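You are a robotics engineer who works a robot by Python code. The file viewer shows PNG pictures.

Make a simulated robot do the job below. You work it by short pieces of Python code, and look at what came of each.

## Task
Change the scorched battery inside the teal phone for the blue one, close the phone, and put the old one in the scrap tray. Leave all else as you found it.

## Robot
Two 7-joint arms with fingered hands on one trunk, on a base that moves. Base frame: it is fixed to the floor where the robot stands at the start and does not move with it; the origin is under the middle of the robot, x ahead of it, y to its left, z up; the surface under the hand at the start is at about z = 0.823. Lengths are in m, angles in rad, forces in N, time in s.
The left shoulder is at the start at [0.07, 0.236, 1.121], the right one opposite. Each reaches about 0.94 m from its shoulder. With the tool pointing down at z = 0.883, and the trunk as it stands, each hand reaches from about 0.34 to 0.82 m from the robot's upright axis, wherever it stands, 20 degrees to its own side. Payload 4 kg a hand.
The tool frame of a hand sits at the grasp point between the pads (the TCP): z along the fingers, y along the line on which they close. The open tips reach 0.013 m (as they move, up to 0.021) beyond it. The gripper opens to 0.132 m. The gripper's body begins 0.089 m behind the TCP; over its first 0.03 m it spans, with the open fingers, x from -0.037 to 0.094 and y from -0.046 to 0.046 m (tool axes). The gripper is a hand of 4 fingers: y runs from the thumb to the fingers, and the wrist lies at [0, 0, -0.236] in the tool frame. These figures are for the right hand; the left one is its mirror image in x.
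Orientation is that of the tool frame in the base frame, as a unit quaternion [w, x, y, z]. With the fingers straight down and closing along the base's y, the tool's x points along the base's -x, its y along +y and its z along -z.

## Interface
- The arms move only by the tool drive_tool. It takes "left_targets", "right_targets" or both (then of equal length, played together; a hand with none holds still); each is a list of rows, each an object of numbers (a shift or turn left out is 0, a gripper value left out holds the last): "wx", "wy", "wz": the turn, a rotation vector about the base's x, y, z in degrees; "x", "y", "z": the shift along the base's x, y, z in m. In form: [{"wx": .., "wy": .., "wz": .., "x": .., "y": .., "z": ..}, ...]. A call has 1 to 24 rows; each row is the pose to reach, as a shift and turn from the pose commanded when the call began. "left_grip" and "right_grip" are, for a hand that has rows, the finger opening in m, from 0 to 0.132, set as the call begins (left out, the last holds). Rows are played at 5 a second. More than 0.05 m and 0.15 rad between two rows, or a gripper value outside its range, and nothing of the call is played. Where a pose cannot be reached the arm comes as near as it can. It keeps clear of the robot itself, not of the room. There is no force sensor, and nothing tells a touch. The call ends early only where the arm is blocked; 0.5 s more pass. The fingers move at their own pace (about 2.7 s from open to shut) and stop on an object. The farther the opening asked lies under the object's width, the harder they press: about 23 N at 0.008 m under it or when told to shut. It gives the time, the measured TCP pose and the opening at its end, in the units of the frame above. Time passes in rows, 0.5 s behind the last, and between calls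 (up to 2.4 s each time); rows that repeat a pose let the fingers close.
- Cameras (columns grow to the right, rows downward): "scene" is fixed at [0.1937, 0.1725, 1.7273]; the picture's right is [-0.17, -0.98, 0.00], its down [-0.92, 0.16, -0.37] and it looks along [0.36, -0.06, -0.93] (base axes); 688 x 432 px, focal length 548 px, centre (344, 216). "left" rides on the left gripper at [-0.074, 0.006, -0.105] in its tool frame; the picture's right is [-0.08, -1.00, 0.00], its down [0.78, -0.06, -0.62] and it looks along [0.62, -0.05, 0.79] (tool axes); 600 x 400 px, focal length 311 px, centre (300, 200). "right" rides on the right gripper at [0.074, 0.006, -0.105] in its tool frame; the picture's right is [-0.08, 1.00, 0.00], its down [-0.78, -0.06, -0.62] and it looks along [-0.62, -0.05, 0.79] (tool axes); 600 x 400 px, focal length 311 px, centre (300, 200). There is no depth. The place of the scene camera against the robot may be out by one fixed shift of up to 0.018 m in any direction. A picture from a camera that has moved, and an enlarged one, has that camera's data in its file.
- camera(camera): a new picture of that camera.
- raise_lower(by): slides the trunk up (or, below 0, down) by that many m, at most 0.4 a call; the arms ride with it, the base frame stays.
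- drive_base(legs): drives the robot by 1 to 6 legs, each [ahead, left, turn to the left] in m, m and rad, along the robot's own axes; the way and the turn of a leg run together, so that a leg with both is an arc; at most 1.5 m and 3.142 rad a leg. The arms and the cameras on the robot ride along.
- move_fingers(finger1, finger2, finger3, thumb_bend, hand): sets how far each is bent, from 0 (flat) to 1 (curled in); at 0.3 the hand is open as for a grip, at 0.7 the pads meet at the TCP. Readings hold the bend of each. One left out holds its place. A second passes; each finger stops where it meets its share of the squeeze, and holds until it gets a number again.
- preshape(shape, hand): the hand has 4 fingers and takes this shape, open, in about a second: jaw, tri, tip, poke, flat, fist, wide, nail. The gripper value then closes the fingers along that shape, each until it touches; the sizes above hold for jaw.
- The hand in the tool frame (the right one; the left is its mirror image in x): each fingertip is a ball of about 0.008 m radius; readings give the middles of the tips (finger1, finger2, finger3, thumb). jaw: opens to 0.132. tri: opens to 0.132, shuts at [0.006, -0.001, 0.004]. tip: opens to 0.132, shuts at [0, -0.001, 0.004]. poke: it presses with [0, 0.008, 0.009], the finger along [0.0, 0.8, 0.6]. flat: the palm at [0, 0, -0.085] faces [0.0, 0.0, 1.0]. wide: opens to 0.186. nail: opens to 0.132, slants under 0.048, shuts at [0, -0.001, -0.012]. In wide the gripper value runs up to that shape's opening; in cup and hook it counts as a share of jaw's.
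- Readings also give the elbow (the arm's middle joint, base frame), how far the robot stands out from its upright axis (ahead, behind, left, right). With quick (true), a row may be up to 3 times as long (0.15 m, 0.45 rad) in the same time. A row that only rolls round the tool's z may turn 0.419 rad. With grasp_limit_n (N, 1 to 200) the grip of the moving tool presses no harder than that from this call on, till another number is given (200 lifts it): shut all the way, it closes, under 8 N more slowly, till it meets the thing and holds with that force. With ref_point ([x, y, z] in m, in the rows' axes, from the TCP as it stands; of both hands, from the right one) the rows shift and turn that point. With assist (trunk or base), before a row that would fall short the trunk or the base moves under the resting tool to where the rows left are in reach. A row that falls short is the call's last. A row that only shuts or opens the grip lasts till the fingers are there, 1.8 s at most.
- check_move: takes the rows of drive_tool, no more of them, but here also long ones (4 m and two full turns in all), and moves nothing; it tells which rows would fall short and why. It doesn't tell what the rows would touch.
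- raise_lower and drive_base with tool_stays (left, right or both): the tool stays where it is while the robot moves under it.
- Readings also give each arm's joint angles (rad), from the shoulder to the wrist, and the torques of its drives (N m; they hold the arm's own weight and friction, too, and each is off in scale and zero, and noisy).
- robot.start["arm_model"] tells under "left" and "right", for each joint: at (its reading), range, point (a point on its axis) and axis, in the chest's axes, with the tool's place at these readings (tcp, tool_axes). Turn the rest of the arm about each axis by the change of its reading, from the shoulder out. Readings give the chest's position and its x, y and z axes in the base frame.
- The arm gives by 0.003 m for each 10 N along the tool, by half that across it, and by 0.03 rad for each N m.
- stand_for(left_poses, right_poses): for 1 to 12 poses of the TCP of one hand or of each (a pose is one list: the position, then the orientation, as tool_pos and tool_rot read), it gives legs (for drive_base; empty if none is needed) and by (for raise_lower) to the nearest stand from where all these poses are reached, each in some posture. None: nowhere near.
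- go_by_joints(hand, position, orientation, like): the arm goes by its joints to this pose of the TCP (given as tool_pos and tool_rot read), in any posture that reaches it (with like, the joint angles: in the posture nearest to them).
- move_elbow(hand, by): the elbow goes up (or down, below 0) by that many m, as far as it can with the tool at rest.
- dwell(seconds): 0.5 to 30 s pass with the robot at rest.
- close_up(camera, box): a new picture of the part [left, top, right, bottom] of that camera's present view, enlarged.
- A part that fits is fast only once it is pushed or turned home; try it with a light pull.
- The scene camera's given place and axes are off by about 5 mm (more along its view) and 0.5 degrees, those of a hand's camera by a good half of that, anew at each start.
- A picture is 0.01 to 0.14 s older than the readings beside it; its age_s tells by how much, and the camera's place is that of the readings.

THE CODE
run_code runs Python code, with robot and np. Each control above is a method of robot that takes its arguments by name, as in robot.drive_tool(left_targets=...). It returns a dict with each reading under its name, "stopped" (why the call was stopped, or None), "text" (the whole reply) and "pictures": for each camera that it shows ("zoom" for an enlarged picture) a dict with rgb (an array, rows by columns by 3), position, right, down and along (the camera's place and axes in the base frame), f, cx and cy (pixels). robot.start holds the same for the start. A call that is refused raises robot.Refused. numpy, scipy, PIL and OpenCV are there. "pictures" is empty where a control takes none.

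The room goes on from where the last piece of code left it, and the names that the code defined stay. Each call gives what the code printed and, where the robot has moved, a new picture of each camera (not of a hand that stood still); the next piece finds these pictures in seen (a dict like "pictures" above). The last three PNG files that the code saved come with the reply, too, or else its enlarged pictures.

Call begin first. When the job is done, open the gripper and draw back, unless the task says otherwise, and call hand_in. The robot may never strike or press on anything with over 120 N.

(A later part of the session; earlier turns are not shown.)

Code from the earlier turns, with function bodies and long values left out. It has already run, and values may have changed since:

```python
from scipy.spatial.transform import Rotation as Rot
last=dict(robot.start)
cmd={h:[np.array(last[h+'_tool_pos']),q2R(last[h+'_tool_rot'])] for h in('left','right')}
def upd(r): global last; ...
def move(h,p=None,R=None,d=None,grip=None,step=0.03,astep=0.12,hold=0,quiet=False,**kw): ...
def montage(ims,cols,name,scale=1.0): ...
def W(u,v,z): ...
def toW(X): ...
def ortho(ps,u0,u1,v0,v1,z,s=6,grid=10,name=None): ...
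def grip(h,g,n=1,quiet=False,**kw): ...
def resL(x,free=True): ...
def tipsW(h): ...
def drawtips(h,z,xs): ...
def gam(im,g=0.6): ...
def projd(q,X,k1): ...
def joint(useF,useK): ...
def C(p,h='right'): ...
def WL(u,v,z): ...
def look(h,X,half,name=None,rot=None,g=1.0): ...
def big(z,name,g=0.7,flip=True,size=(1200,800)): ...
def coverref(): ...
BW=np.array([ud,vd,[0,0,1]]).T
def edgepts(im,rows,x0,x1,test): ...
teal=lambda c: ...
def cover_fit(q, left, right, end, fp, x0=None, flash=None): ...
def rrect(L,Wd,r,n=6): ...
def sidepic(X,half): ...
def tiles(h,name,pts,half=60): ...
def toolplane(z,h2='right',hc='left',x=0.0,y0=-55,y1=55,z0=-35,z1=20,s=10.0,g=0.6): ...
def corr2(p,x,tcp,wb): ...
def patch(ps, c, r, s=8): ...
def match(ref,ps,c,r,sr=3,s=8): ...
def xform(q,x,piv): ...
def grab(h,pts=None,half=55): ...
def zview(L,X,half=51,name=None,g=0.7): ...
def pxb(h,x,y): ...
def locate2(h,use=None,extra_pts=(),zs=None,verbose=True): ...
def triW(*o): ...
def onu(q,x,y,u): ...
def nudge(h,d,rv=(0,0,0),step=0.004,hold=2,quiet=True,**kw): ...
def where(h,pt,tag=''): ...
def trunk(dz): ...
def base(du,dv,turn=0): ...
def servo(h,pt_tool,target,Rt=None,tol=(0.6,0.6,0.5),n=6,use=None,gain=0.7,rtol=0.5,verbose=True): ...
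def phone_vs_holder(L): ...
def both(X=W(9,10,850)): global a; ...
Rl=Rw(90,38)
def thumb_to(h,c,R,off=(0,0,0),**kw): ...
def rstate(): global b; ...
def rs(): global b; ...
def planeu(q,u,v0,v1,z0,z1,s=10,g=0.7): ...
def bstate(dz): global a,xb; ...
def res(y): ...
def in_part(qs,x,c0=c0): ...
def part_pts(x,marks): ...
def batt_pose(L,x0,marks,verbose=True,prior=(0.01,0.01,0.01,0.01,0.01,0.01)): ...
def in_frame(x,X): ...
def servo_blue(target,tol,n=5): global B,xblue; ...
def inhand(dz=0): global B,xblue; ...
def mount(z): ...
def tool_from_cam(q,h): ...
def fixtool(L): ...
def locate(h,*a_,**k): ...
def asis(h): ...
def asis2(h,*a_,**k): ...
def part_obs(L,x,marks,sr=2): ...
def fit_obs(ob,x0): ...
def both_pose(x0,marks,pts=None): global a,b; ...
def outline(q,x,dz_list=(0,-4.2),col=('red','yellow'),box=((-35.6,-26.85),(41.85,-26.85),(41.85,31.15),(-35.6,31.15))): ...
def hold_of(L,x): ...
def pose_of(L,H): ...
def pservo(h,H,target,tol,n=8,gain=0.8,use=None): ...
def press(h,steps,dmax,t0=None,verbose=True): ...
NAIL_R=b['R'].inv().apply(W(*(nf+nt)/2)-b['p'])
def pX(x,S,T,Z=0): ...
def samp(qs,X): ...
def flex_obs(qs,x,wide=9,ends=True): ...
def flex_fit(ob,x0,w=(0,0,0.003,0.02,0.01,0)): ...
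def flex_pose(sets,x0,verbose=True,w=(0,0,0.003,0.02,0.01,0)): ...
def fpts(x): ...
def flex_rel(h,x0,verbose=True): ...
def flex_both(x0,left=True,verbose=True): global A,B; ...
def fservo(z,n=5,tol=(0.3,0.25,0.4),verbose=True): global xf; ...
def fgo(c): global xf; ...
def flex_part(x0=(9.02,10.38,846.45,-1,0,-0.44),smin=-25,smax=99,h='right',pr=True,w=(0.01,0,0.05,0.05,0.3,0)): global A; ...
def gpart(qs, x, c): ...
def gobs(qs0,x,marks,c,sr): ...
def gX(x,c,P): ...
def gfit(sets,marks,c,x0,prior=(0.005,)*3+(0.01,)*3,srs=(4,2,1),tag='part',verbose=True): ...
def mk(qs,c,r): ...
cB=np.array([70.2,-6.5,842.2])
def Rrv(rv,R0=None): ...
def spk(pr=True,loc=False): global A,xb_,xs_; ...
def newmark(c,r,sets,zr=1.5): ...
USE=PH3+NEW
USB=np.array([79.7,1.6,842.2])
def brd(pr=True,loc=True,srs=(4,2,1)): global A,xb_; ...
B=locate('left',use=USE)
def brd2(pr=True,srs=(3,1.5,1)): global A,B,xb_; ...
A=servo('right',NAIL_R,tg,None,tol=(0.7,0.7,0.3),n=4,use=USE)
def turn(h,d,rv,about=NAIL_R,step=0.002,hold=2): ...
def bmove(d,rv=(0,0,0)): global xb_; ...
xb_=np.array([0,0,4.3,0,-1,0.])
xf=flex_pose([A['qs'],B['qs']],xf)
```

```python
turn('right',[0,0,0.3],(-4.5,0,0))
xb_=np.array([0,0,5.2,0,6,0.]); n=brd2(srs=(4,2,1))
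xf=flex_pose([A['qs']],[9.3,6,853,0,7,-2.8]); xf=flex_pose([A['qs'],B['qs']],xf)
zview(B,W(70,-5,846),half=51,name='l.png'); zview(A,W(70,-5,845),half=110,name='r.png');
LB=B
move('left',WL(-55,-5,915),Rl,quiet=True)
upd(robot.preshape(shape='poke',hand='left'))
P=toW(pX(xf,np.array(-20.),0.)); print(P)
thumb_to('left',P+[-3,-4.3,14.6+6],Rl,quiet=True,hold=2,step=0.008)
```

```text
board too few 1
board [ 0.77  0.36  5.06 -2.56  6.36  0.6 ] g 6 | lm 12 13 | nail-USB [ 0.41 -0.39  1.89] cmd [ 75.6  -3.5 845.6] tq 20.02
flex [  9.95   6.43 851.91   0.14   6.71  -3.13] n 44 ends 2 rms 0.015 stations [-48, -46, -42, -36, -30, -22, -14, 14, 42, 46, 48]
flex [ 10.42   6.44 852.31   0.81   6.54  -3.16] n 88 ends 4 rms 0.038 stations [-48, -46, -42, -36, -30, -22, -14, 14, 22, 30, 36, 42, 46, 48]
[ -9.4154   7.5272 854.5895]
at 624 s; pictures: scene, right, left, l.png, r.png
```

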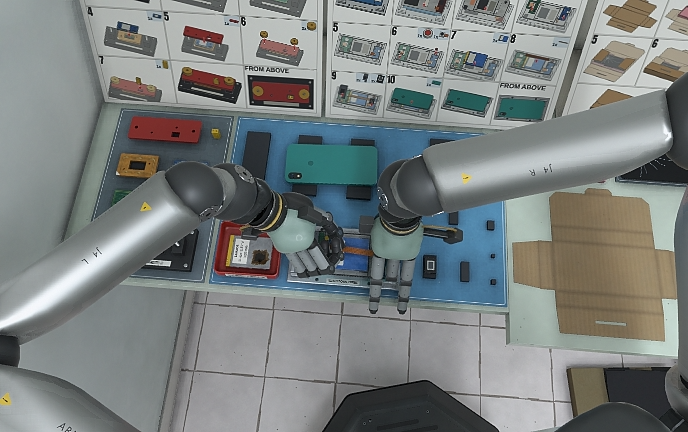

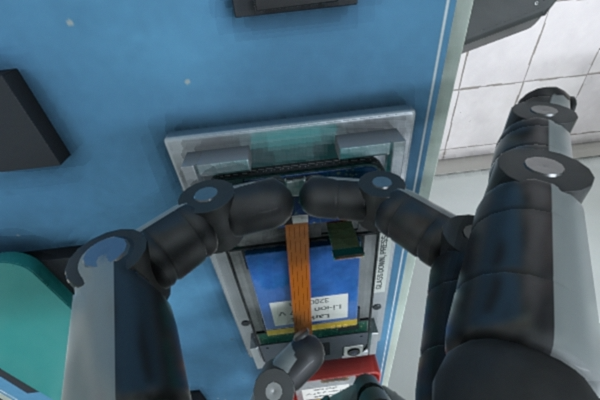

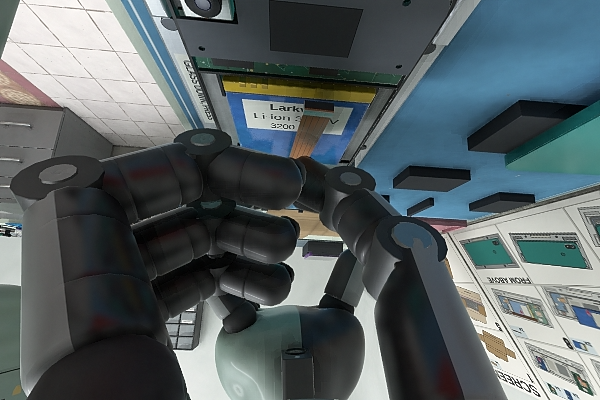

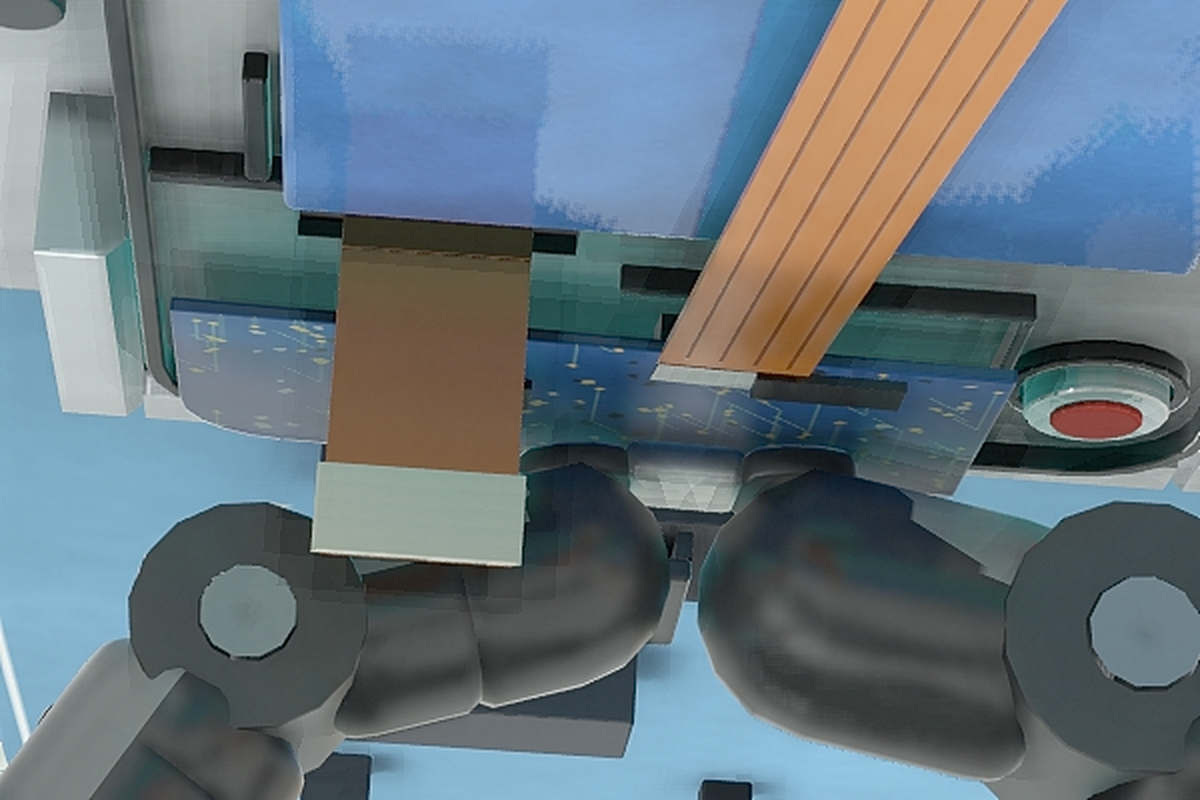

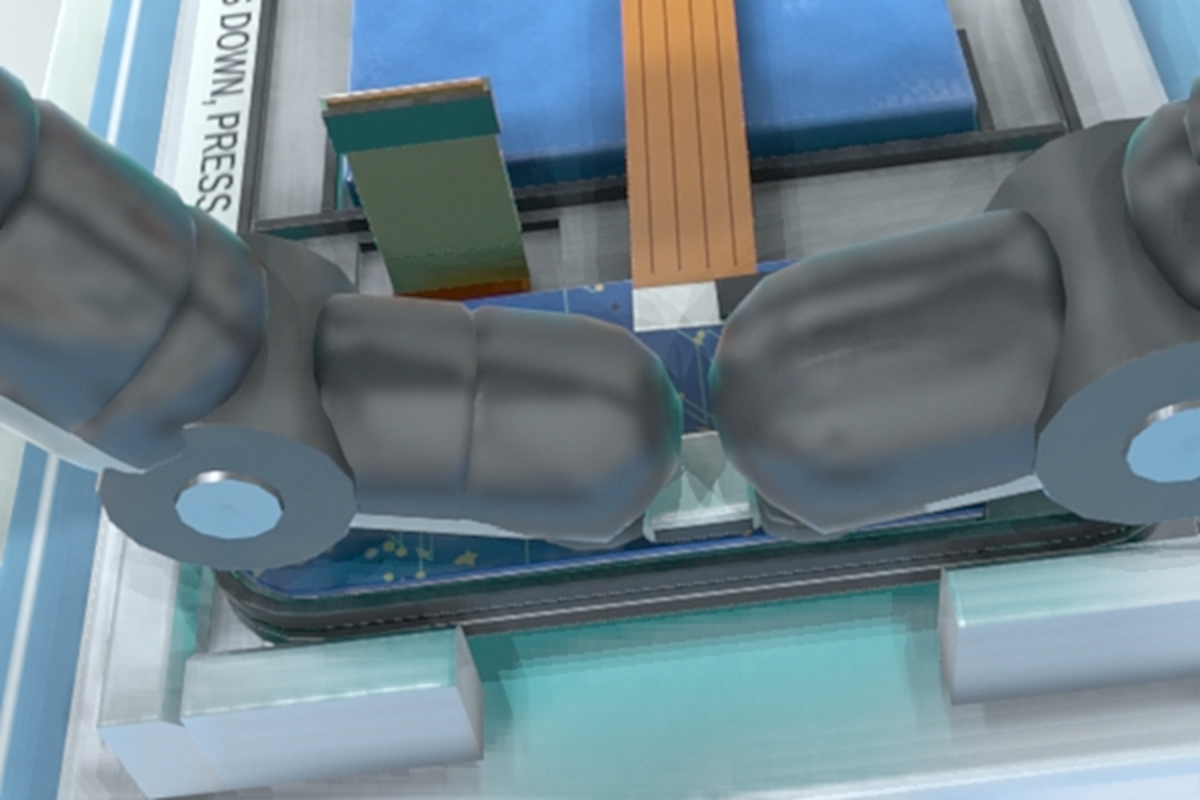

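```python
t0L=last['left_joint torques'][0]
ims=[]
for dz in (7,4,3):
    nudge('left',[0,0,-dz],step=0.0015,hold=1)
    A=locate('right',use=USE,verbose=False)
    print('cmd',np.round(toW(cmd['left'][0]),1),'dtq',round(t0L-last['left_joint torques'][0],2),'gap',last['right_finger_gap'],A['good'])
    ims.append(gam(zview(A,W(30,3,846),half=135)['rgb'],0.7)[::-1,::-1])
B=locate('left',use=USE); ims.append(gam(zview(B,W(-25,8,846),half=90)['rgb'],0.7))
montage(ims,2,'m.png')
zview(A,W(70,-5,845),half=110,name='r.png');
```

```text
cmd [-13.3   6.  869. ] dtq -0.4 gap 0.0019 12
cmd [-13.3   6.  865. ] dtq -0.28 gap 0.0019 11
cmd [-13.3   6.  862. ] dtq 0.79 gap 0.0021 11
left n 11 good 11 TCP(P) [-16.31   7.36 861.25] minus reading [-2.04  2.07 -3.85] rot [ 1.02 -0.71 -0.48]
at 627 s; pictures: scene, left, m.png, r.png
```

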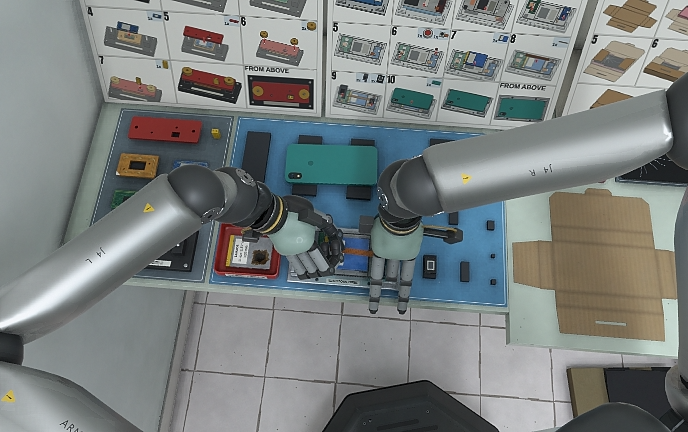

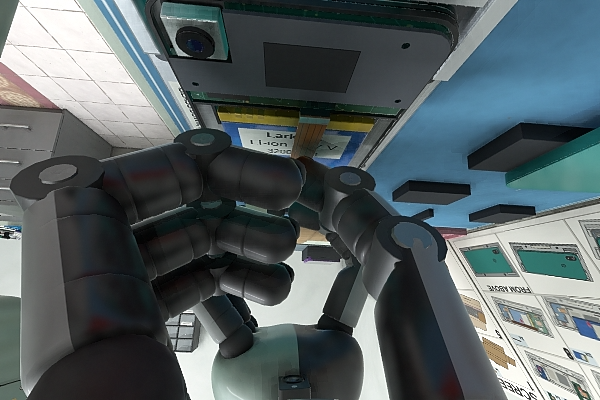

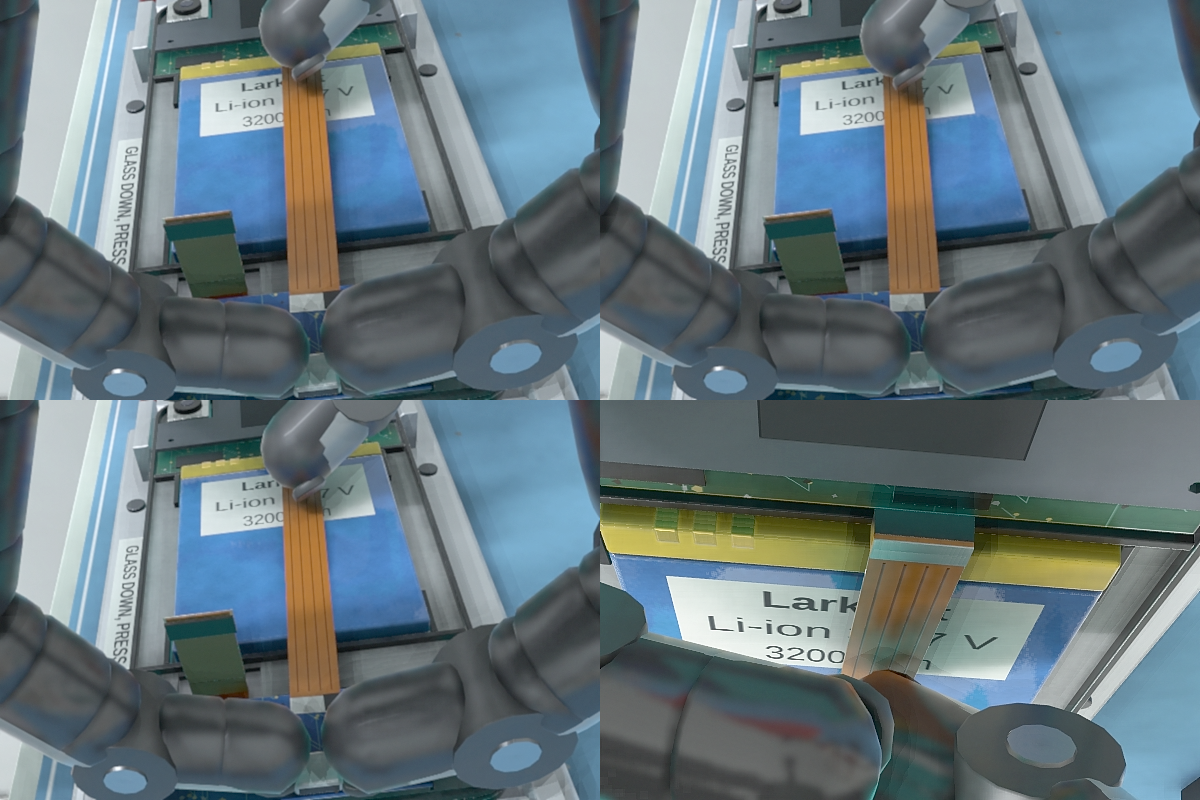

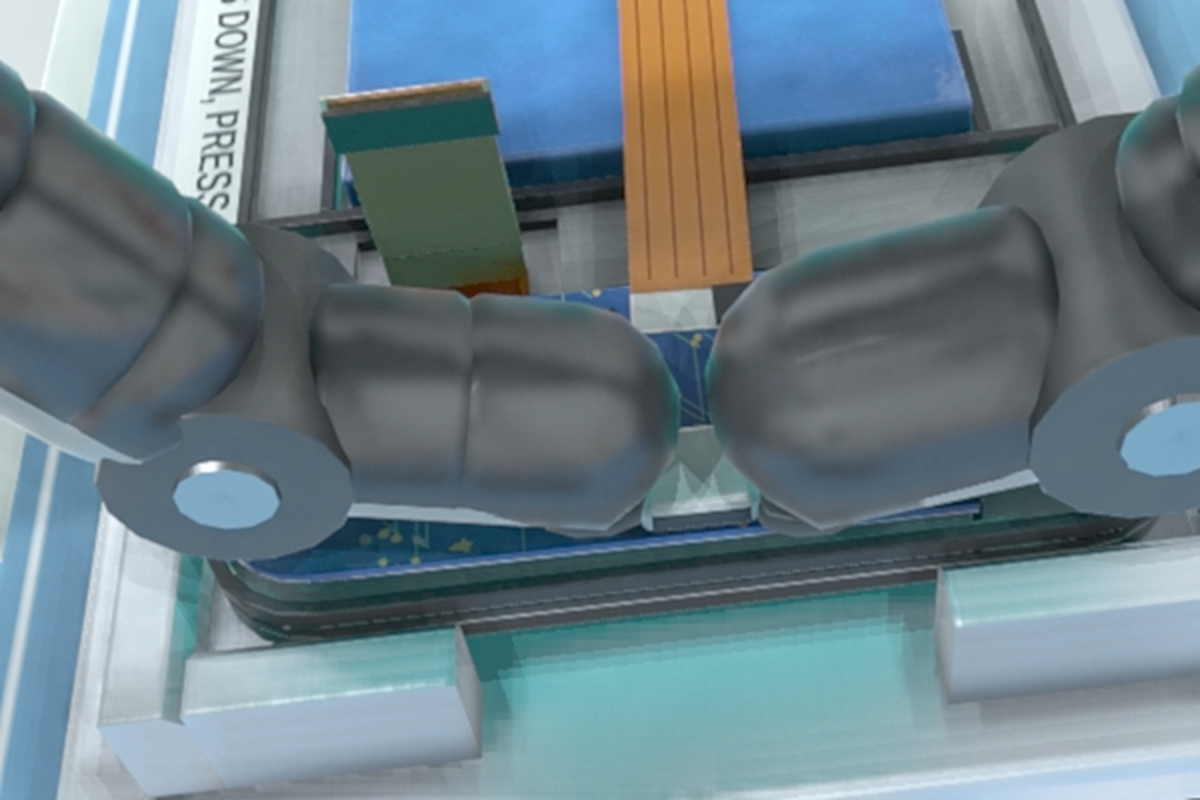

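```python
nudge('left',[0,0,-2.5],step=0.0015,hold=1)
print('dtq',round(t0L-last['left_joint torques'][0],2))
ims=[]
def rview(X=(65,0,846),half=75):
    global A
    A=locate('right',use=USE,verbose=False)
    print('nail',np.round(toW(A['p']+A['R'].apply(NAIL_R)),2),'cmd',np.round(toW(cmd['right'][0]),1),'gap',last['right_finger_gap'],'tq',last['right_joint torques'],A['good'])
    return gam(zview(A,W(*X),half=half)['rgb'],0.7)[::-1,::-1]
ims.append(rview())
for i in range(2):
    nudge('right',[1.5,0,0],step=0.0005,hold=1); ims.append(rview())
B=locate('left',use=USE); ims.append(gam(zview(B,W(-25,8,846),half=90)['rgb'],0.7))
montage(ims,2,'m.png')
```

```text
dtq 1.25
nail [ 80.49   1.54 849.52] cmd [ 75.6  -3.5 845.6] gap 0.0021 tq [18.53, 3.07, 5.41, -2.51, -0.18, 0.11, -0.05] 11
nail [ 80.58   1.42 849.56] cmd [ 77.1  -3.5 845.6] gap 0.002 tq [18.82, 3.32, 4.92, -1.68, -0.7, 0.46, -0.04] 11
nail [ 81.95   1.12 849.51] cmd [ 78.6  -3.5 845.6] gap 0.002 tq [19.02, 3.56, 4.71, -1.39, -0.95, 0.56, -0.08] 10
left n 10 good 10 TCP(P) [-16.14   8.27 860.16] minus reading [-1.8   1.45 -3.44] rot [ 1.01 -0.65 -0.42]
at 630 s; pictures: scene, m.png
```

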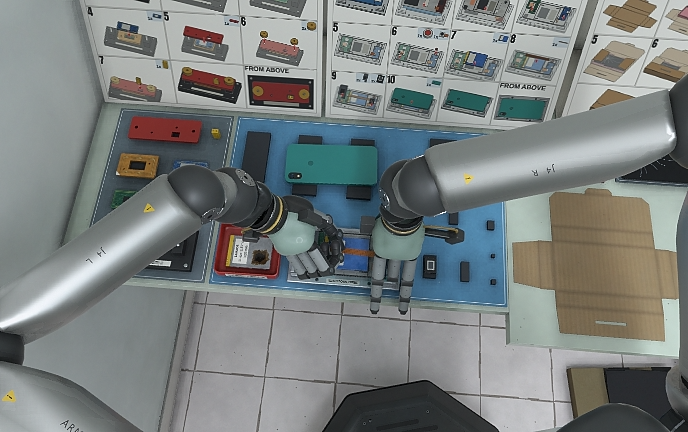

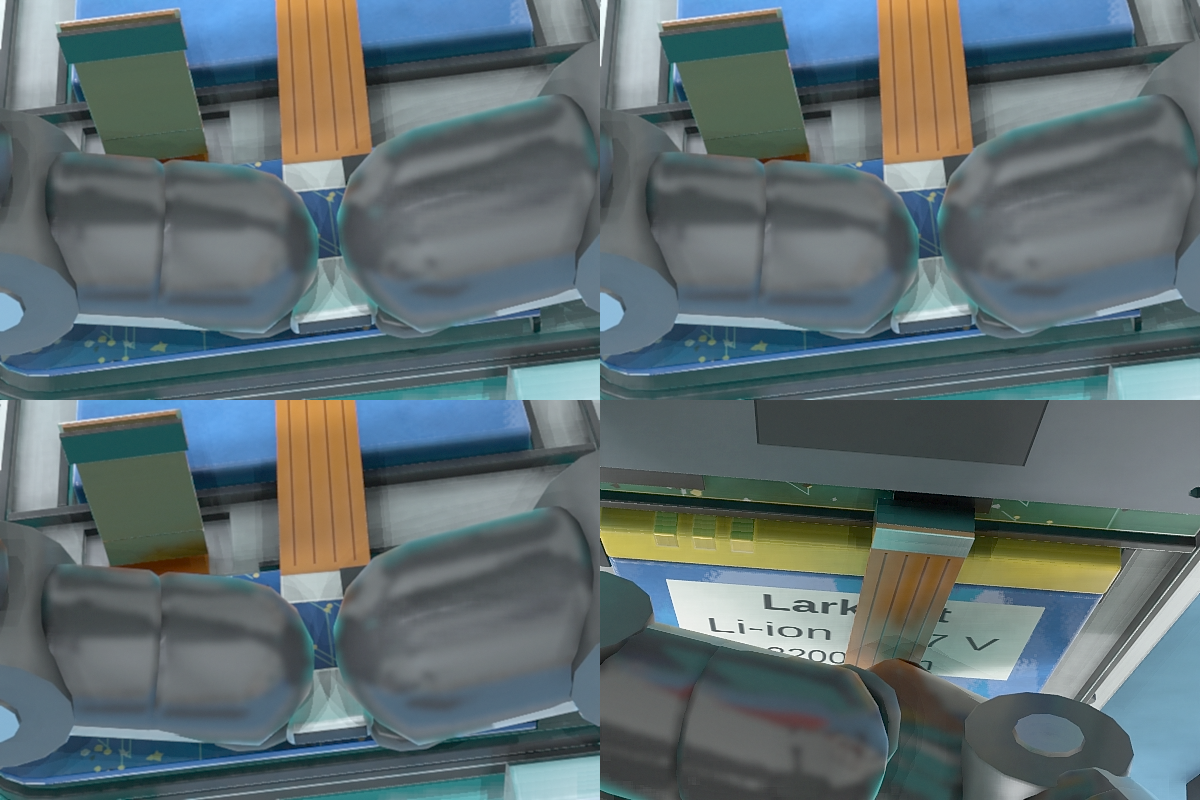

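```python
for i in range(2):
    nudge('left',[0,0,-1.5],step=0.0015,hold=1); print('dtq',round(t0L-last['left_joint torques'][0],2))
ims=[rview()]
for i in range(3):
    nudge('right',[1.2,0,0],step=0.0004,hold=1); ims.append(rview())
montage(ims,2,'m.png')
B=locate('left',use=USE); zview(B,W(-25,8,846),half=90,name='l.png');
```

```text
dtq 1.76
dtq 3.22
nail [ 81.99   1.07 849.54] cmd [ 78.6  -3.5 845.6] gap 0.002 tq [18.27, 3.43, 4.54, -1.93, -0.94, 0.57, -0.09] 10
nail [ 82.57   1.42 849.46] cmd [ 79.8  -3.5 845.6] gap 0.0021 tq [19.15, 4.23, 4.03, -1.45, -1.13, 0.43, -0.1] 10
nail [ 83.79   1.48 849.59] cmd [ 81.   -3.5 845.6] gap 0.002 tq [19.31, 3.81, 4.49, -1.26, -0.95, 0.59, -0.05] 10
nail [ 85.54   1.41 849.87] cmd [ 82.2  -3.5 845.6] gap 0.002 tq [18.63, 3.25, 4.6, -1.19, -1.03, 0.74, -0.07] 10
left n 10 good 10 TCP(P) [-16.2    7.18 862.4 ] minus reading [-2.26  0.36 -3.4 ] rot [ 1.02 -0.57 -0.43]
at 634 s; pictures: scene, right, m.png, l.png
```

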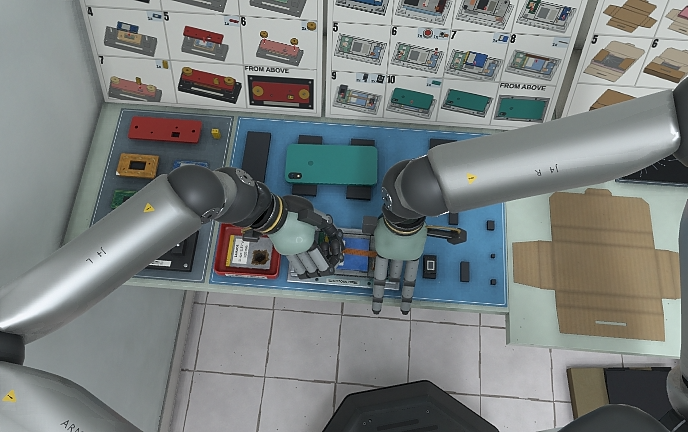

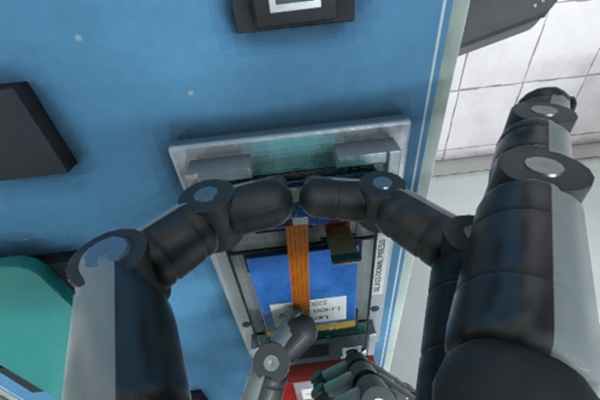

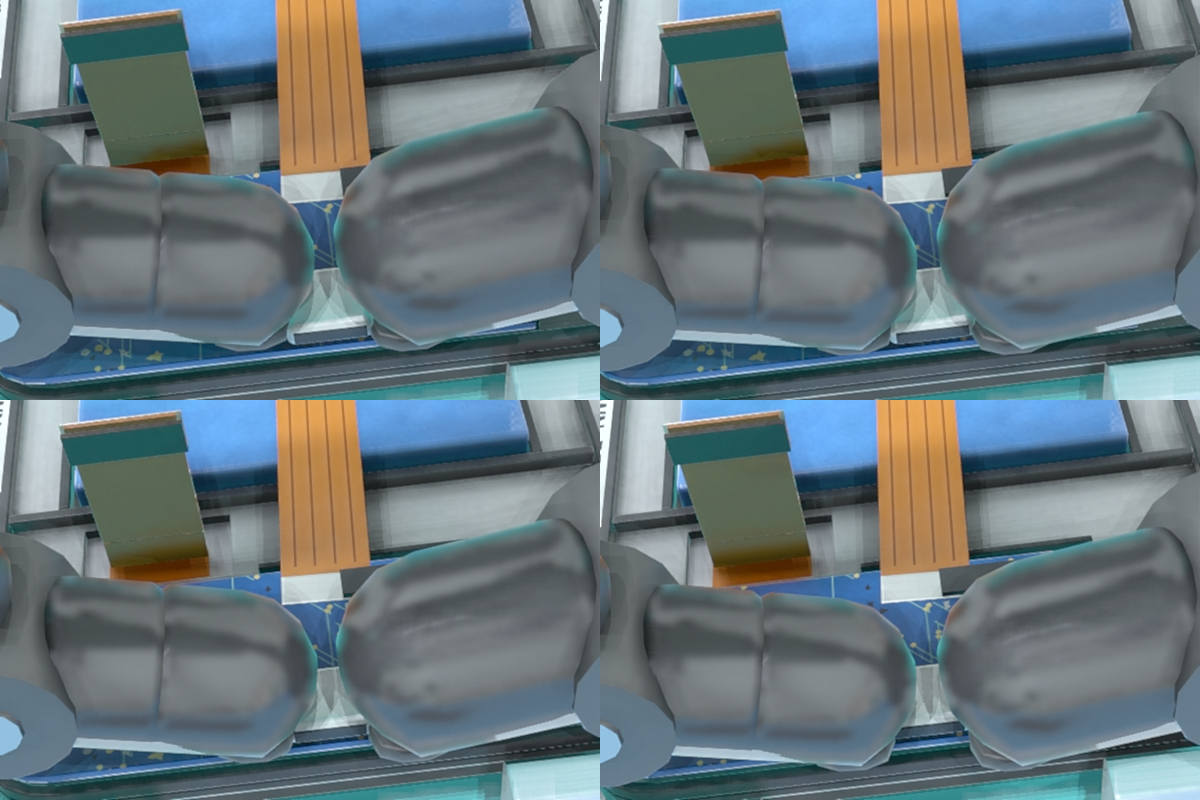

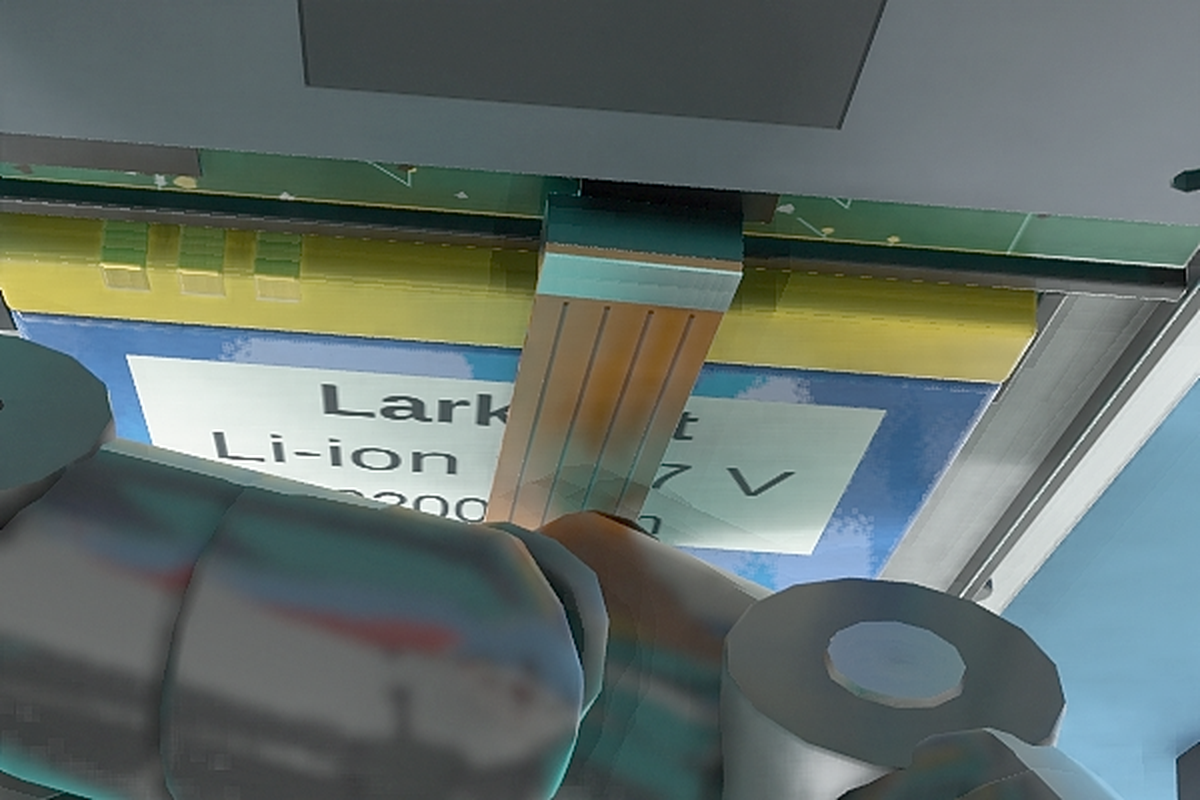

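```python
grip('right',0.016,5)
nudge('right',[0,0,8],step=0.002)
turn('right',[-30,2,14],(4.6,0,0),step=0.006)
xb_=np.array([2.3,0,4.3,0,0,0.]); n=brd(srs=(4,2,1))
xf=flex_pose([A['qs']],[11.8,6.4,846.5,0,0,-3.1])
print('plug',toW(pX(xf,np.array(52.2),0.)))
ortho(A['qs'],35,95,-42,42,846.3,s=11,name='o.png',grid=5);
```

```text
right ask 0.016 gap 0.0164 bend [0.01, 0.71, 0.02, 0.54] tips [[0.0235, 0.103, -0.0123], [-0.0003, 0.0167, -0.0108], [-0.0235, 0.1006, -0.0095], [0.0, -0.0186, -0.0124]]
board [ 2.64  0.24  5.17 -0.16 -4.29 -0.02] g 18 | lm 15 | nail-USB [-22.83   1.69  24.89] cmd [ 52.2  -1.2 867.5] tq 19.63
flex [ 11.12   6.3  845.99   0.     0.07  -3.12] n 12 ends 1 rms 0.011 stations [42, 46, 48]
plug [ 63.2414   3.4559 845.9236]
at 640 s; pictures: scene, right, o.png
```

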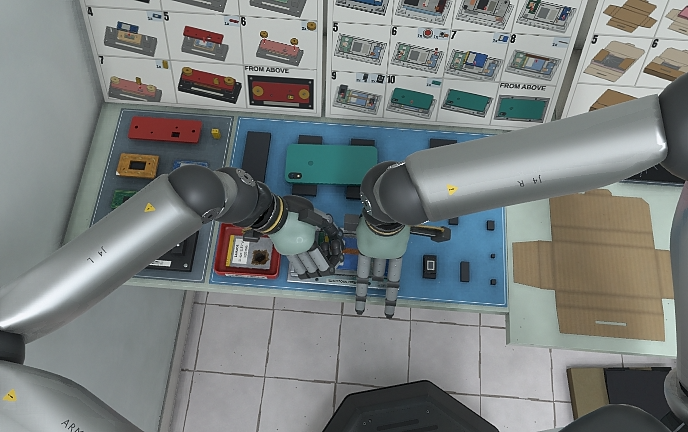

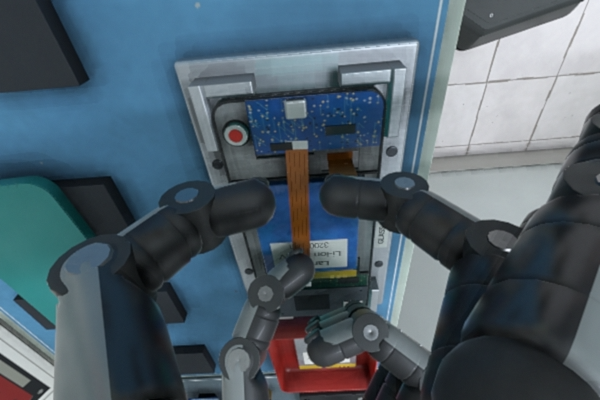

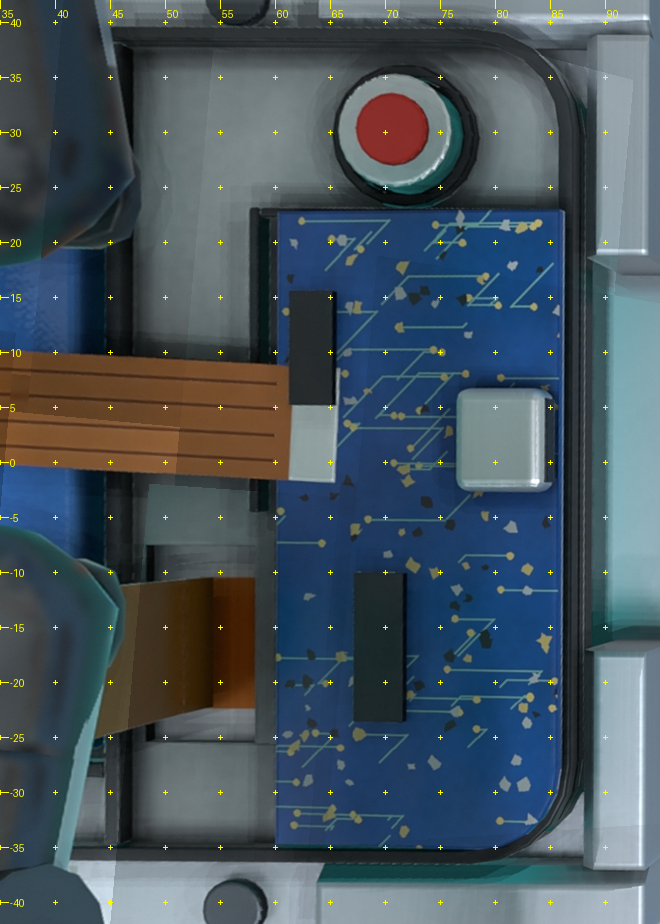

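```python
turn('right',[9,0,-8],(0,0,0),step=0.004)
A=servo('right',NAIL_R,[66,3.5,851],None,tol=(0.8,0.8,0.8),n=3,use=USE)
t0R=np.array(last['right_joint torques'])
ims=[rview((63,3,846),60)]
for dz in(3,2,2):
    nudge('right',[0,0,-dz],step=0.001,hold=1); ims.append(rview((63,3,846),60)); print('   tips',last['right_fingertips'][1],last['right_fingertips'][3],'L dtq',round(t0L-last['left_joint torques'][0],2))
montage(ims,2,'m.png')
```

```text
servo [ 64.23   4.1  861.94] rot err [0. 0. 0.] cmd [ 61.2  -1.2 859.5]
 servo [ 66.54   3.01 851.86] rot err [0. 0. 0.] cmd [ 62.5  -1.6 849.4]
 servo [ 66.05   2.75 850.4 ] rot err [0. 0. 0.] cmd [ 62.1  -1.3 848.8]
nail [ 66.02   2.73 850.37] cmd [ 62.1  -1.3 848.8] gap 0.0164 tq [19.21, 4.42, 5.86, -3.07, -0.07, -0.08, -0.12] 13
nail [ 66.3    3.89 848.05] cmd [ 62.1  -1.3 845.8] gap 0.0163 tq [19.44, 3.94, 5.82, -2.85, -0.15, 0.02, -0.09] 10
   tips [-0.0003, 0.0167, -0.0108] [0.0, -0.0186, -0.0124] L dtq 3.4
nail [ 66.09   4.18 847.24] cmd [ 62.1  -1.3 843.8] gap 0.0169 tq [18.52, 3.83, 5.02, -3.38, -0.21, -0.21, -0.04] 9
   tips [-0.0003, 0.0167, -0.0108] [0.0, -0.0186, -0.0124] L dtq 4.18
nail [ 66.11   3.9  847.2 ] cmd [ 62.1  -1.3 841.8] gap 0.017 tq [17.67, 3.49, 5.0, -2.11, -0.07, -0.11, -0.09] 10
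   tips [-0.0003, 0.0167, -0.0108] [0.0, -0.0186, -0.0124] L dtq 3.48
at 646 s; pictures: scene, right, m.png
```

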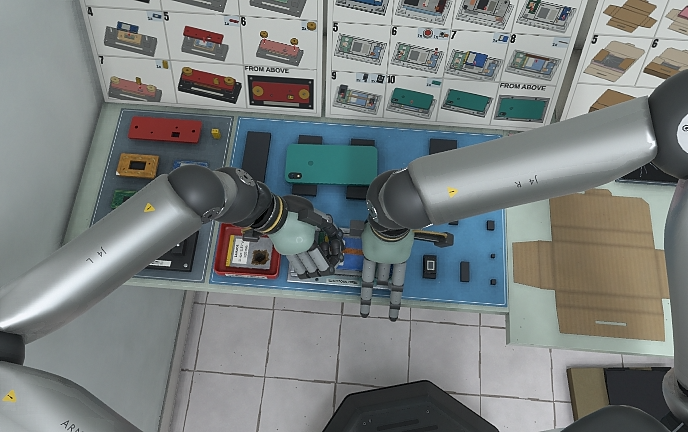

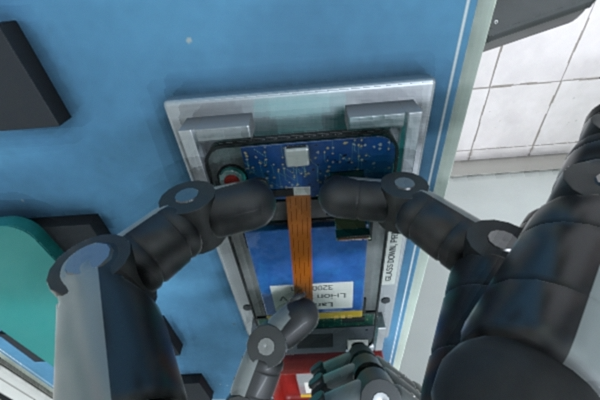

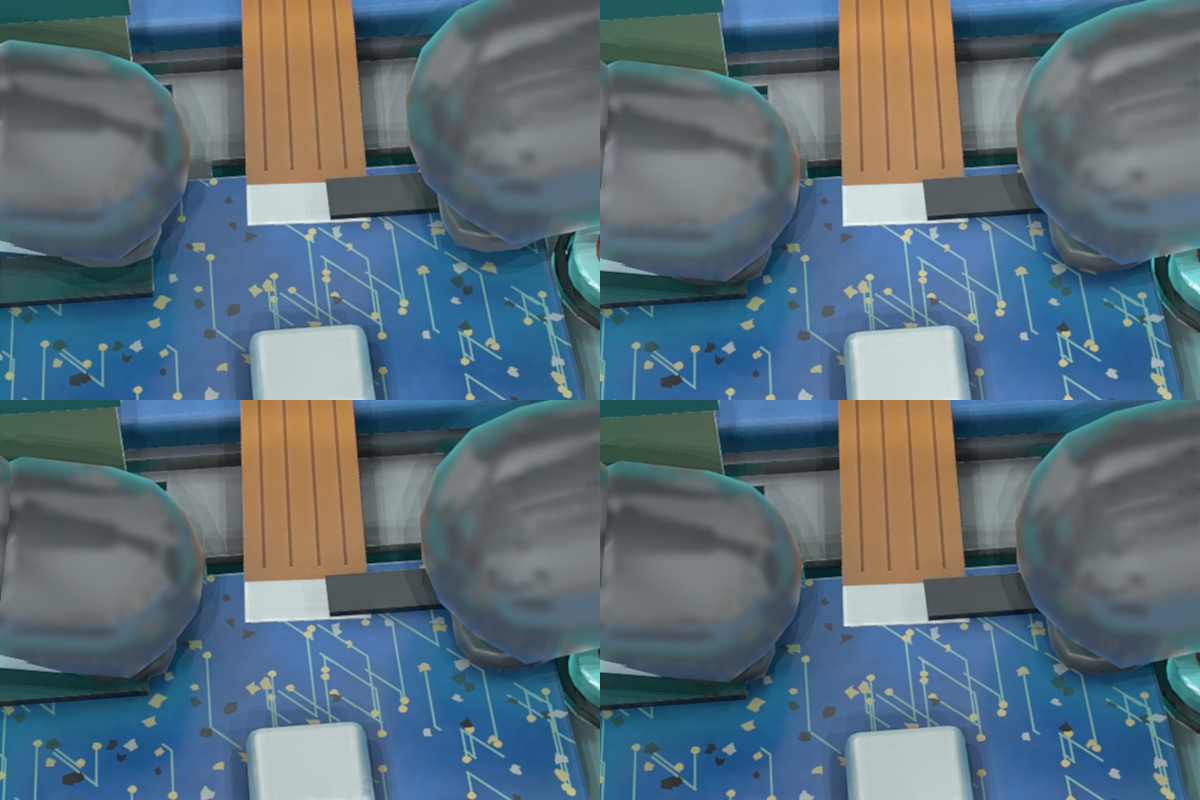

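```python
ims=[]
for dz in(2,2,2,2):
    nudge('right',[0,0,-dz],step=0.001,hold=1); ims.append(rview((63,3,846),60)); print('   tips',last['right_fingertips'][1],last['right_fingertips'][3],'L dtq',round(t0L-last['left_joint torques'][0],2))
    if toW(A['p']+A['R'].apply(NAIL_R))[2]<844.8: break
montage(ims,2,'m.png')
```

```text
nail [ 65.69   4.08 847.05] cmd [ 62.1  -1.3 839.8] gap 0.0161 tq [15.39, 1.96, 4.49, -2.32, 0.29, -0.4, -0.05] 11
   tips [-0.0001, 0.0151, -0.0111] [0.0, -0.0168, -0.0131] L dtq 2.91
nail [ 65.2    4.08 846.64] cmd [ 62.1  -1.3 837.8] gap 0.0156 tq [13.75, 2.36, 2.64, -0.62, -0.21, -0.27, -0.05] 9
   tips [-0.0005, 0.0152, -0.0122] [0.0, -0.0168, -0.0131] L dtq 2.74
nail [ 65.1    4.29 845.99] cmd [ 62.1  -1.3 835.8] gap 0.0164 tq [12.59, 1.01, 1.59, -0.23, -0.09, -0.13, -0.06] 10
   tips [-0.0005, 0.0152, -0.0122] [0.0, -0.0168, -0.0131] L dtq 3.64
nail [ 65.4    4.47 845.96] cmd [ 62.1  -1.3 833.8] gap 0.016 tq [11.8, 0.75, 1.33, 0.05, -0.07, -0.27, -0.06] 8
   tips [-0.0005, 0.0152, -0.0122] [0.0, -0.0168, -0.0131] L dtq 4.08
at 650 s; pictures: scene, m.png
```

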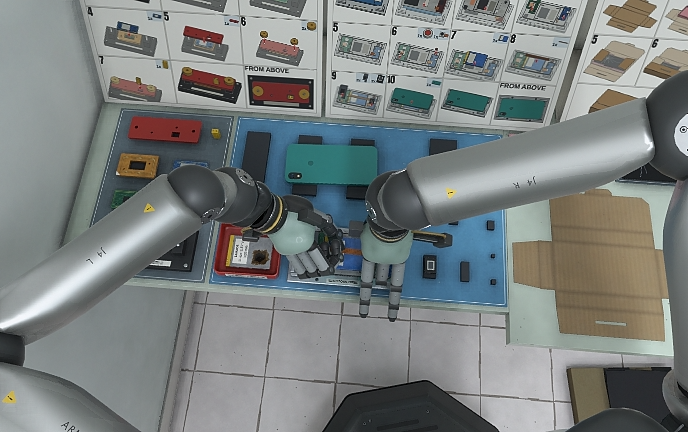

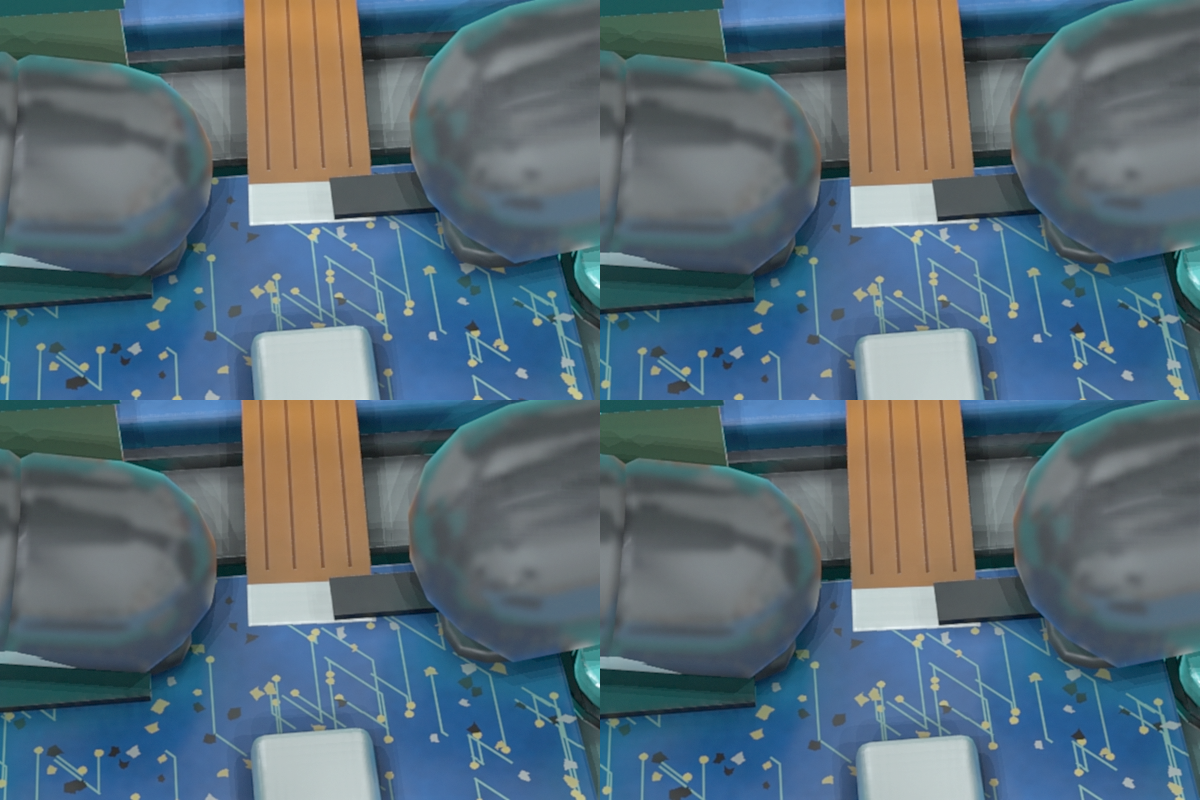

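```python
nudge('right',[0,0,14],step=0.002,hold=1)
nudge('right',[0,0,8],step=0.004,hold=1)
n=brd(srs=(4,2,1)); xb1=xb_.copy()
xf=flex_pose([A['qs']],[11.1,6.3,846.2,0,0,-3.1])
ortho(A['qs'],35,95,-42,42,846.3,s=11,name='o.png',grid=5)
zview(A,W(66,3,846),half=60,name='r.png');
```

```text
board [ 2.58 -0.05  5.   -0.14 -4.44 -0.71] g 17 | lm 13 | nail-USB [-15.91   3.05  11.69] cmd [ 62.1  -1.3 855.8] tq 18.93
flex [ 11.16   6.77 845.85  -0.02   0.02  -3.84] n 12 ends 1 rms 0.012 stations [42, 46, 48]
at 653 s; pictures: scene, right, o.png, r.png
```

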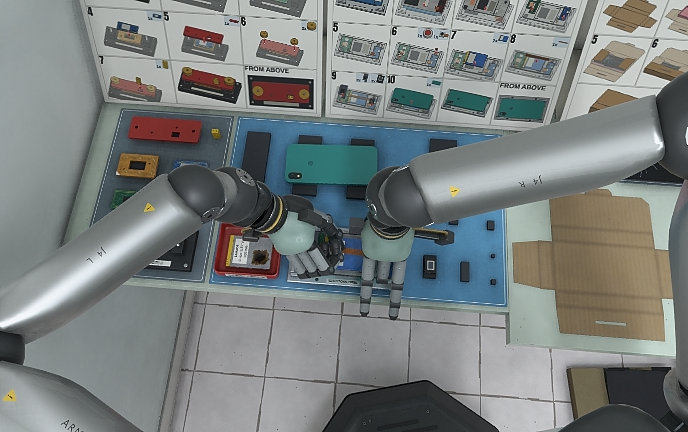

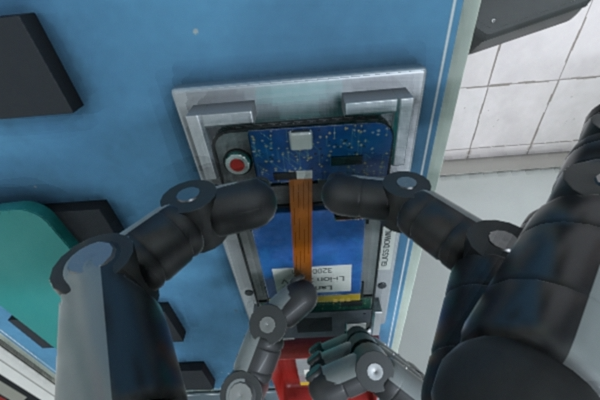

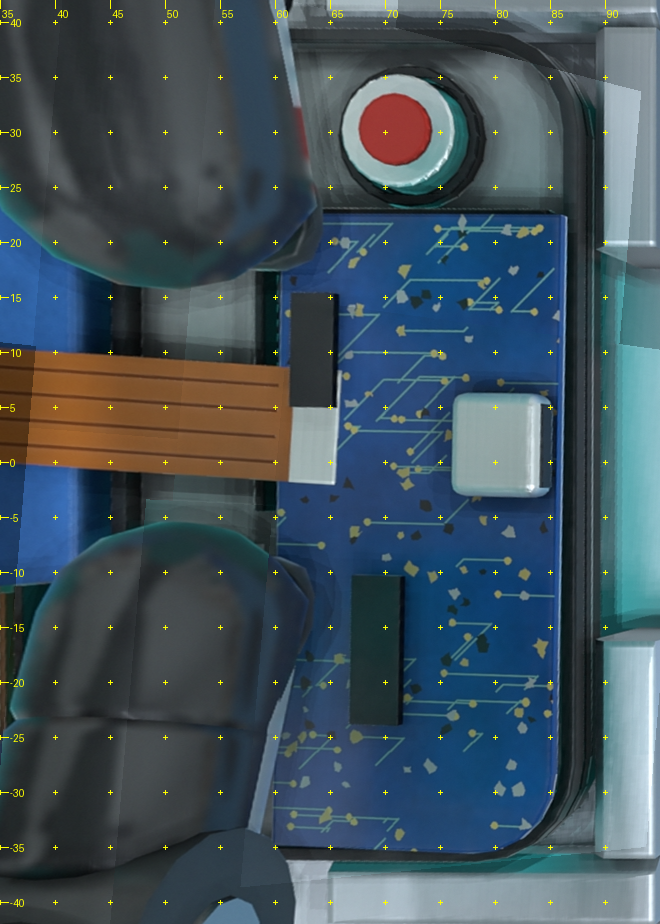

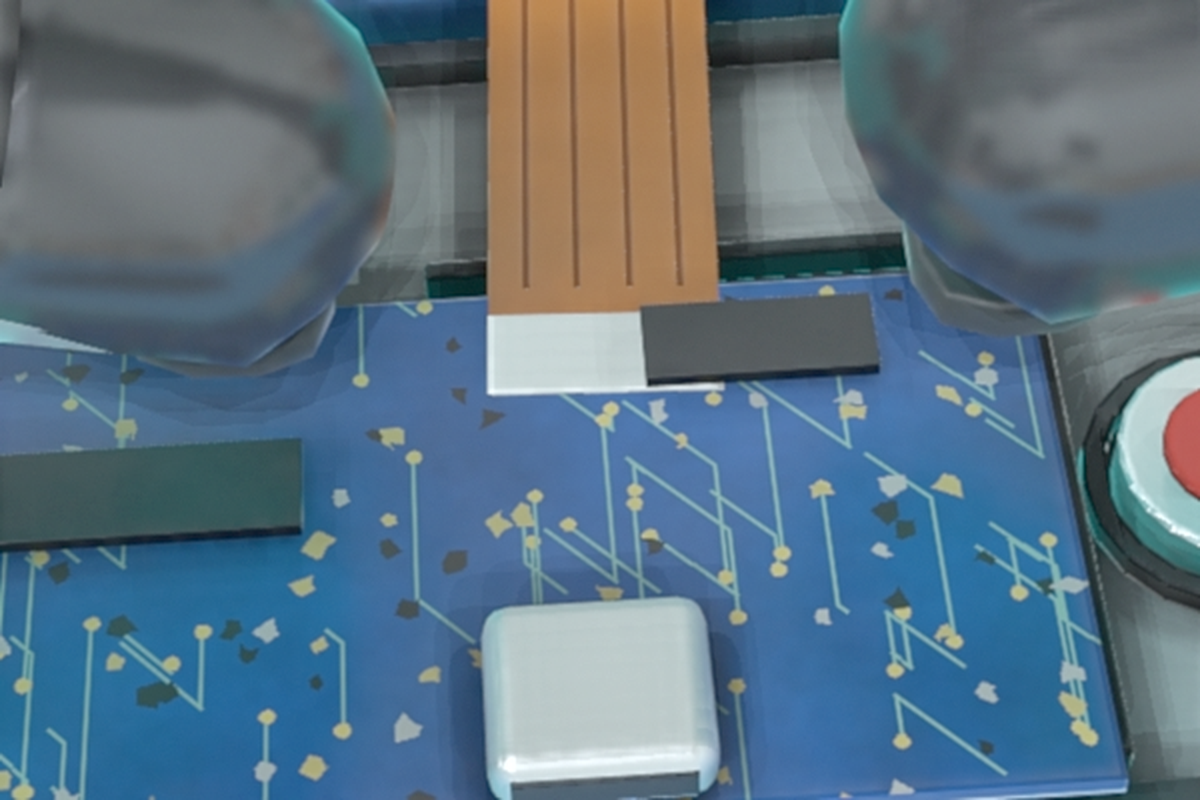

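```python
grip('right',0.012,3)
tg=gX(xb1,cB,USB+[-1.0,0.3,1.3]); print(tg)
turn('right',[14,-3,0],(0,0,-0.5),step=0.004)
A=servo('right',NAIL_R,tg+[0,0,2.5],None,tol=(0.7,0.7,0.8),n=3,use=USE)
A=servo('right',NAIL_R,tg,None,tol=(0.8,0.7,0.35),n=4,use=USE)
ims=[rview((70,2,847),60)]
grip('right',0.0,7,grasp_limit_n=10)
ims.append(rview((70,2,847),60))
montage(ims,2,'m.png',scale=1.0)
```

```text
right ask 0.012 gap 0.012 bend [0.0, 0.72, 0.03, 0.56] tips [[0.0227, 0.1031, -0.0119], [0.0004, 0.0145, -0.0111], [-0.0231, 0.1016, -0.0113], [-0.0007, -0.0157, -0.0121]]
[ 81.2536   1.7478 849.1366]
 servo [ 80.3    1.48 859.56] rot err [0. 0. 0.] cmd [ 76.1  -4.3 855.8]
 servo [ 81.38   0.93 852.78] rot err [0. 0. 0.] cmd [ 76.8  -4.3 848.8]
 servo [ 80.53   1.47 851.77] rot err [0. 0. 0.] cmd [ 76.8  -3.7 848. ]
 servo [ 81.8    2.11 851.42] rot err [0. 0. 0.] cmd [ 77.3  -3.7 848. ]
 servo [ 81.82   2.1  851.45] rot err [0. 0. 0.] cmd [ 77.3  -3.7 848. ]
 servo [ 81.45   1.69 849.46] rot err [0. 0. 0.] cmd [ 76.9  -3.7 846.4]
nail [ 81.42   1.7  849.42] cmd [ 76.9  -3.7 846.4] gap 0.0125 tq [19.01, 3.61, 5.93, -3.15, -0.17, 0.04, -0.08] 11
right ask 0.0 gap 0.0026 bend [0.26, 0.74, 0.22, 0.89] tips [[0.0229, 0.0783, 0.0028], [0.0002, 0.0085, -0.0112], [-0.0225, 0.0826, 0.0029], [0.0, -0.0114, -0.0121]]
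nail [ 81.04   1.56 849.03] cmd [ 76.9  -3.7 846.4] gap 0.0026 tq [19.26, 4.01, 5.87, -3.03, -0.28, -0.12, -0.06] 11
at 661 s; pictures: scene, right, m.png
```

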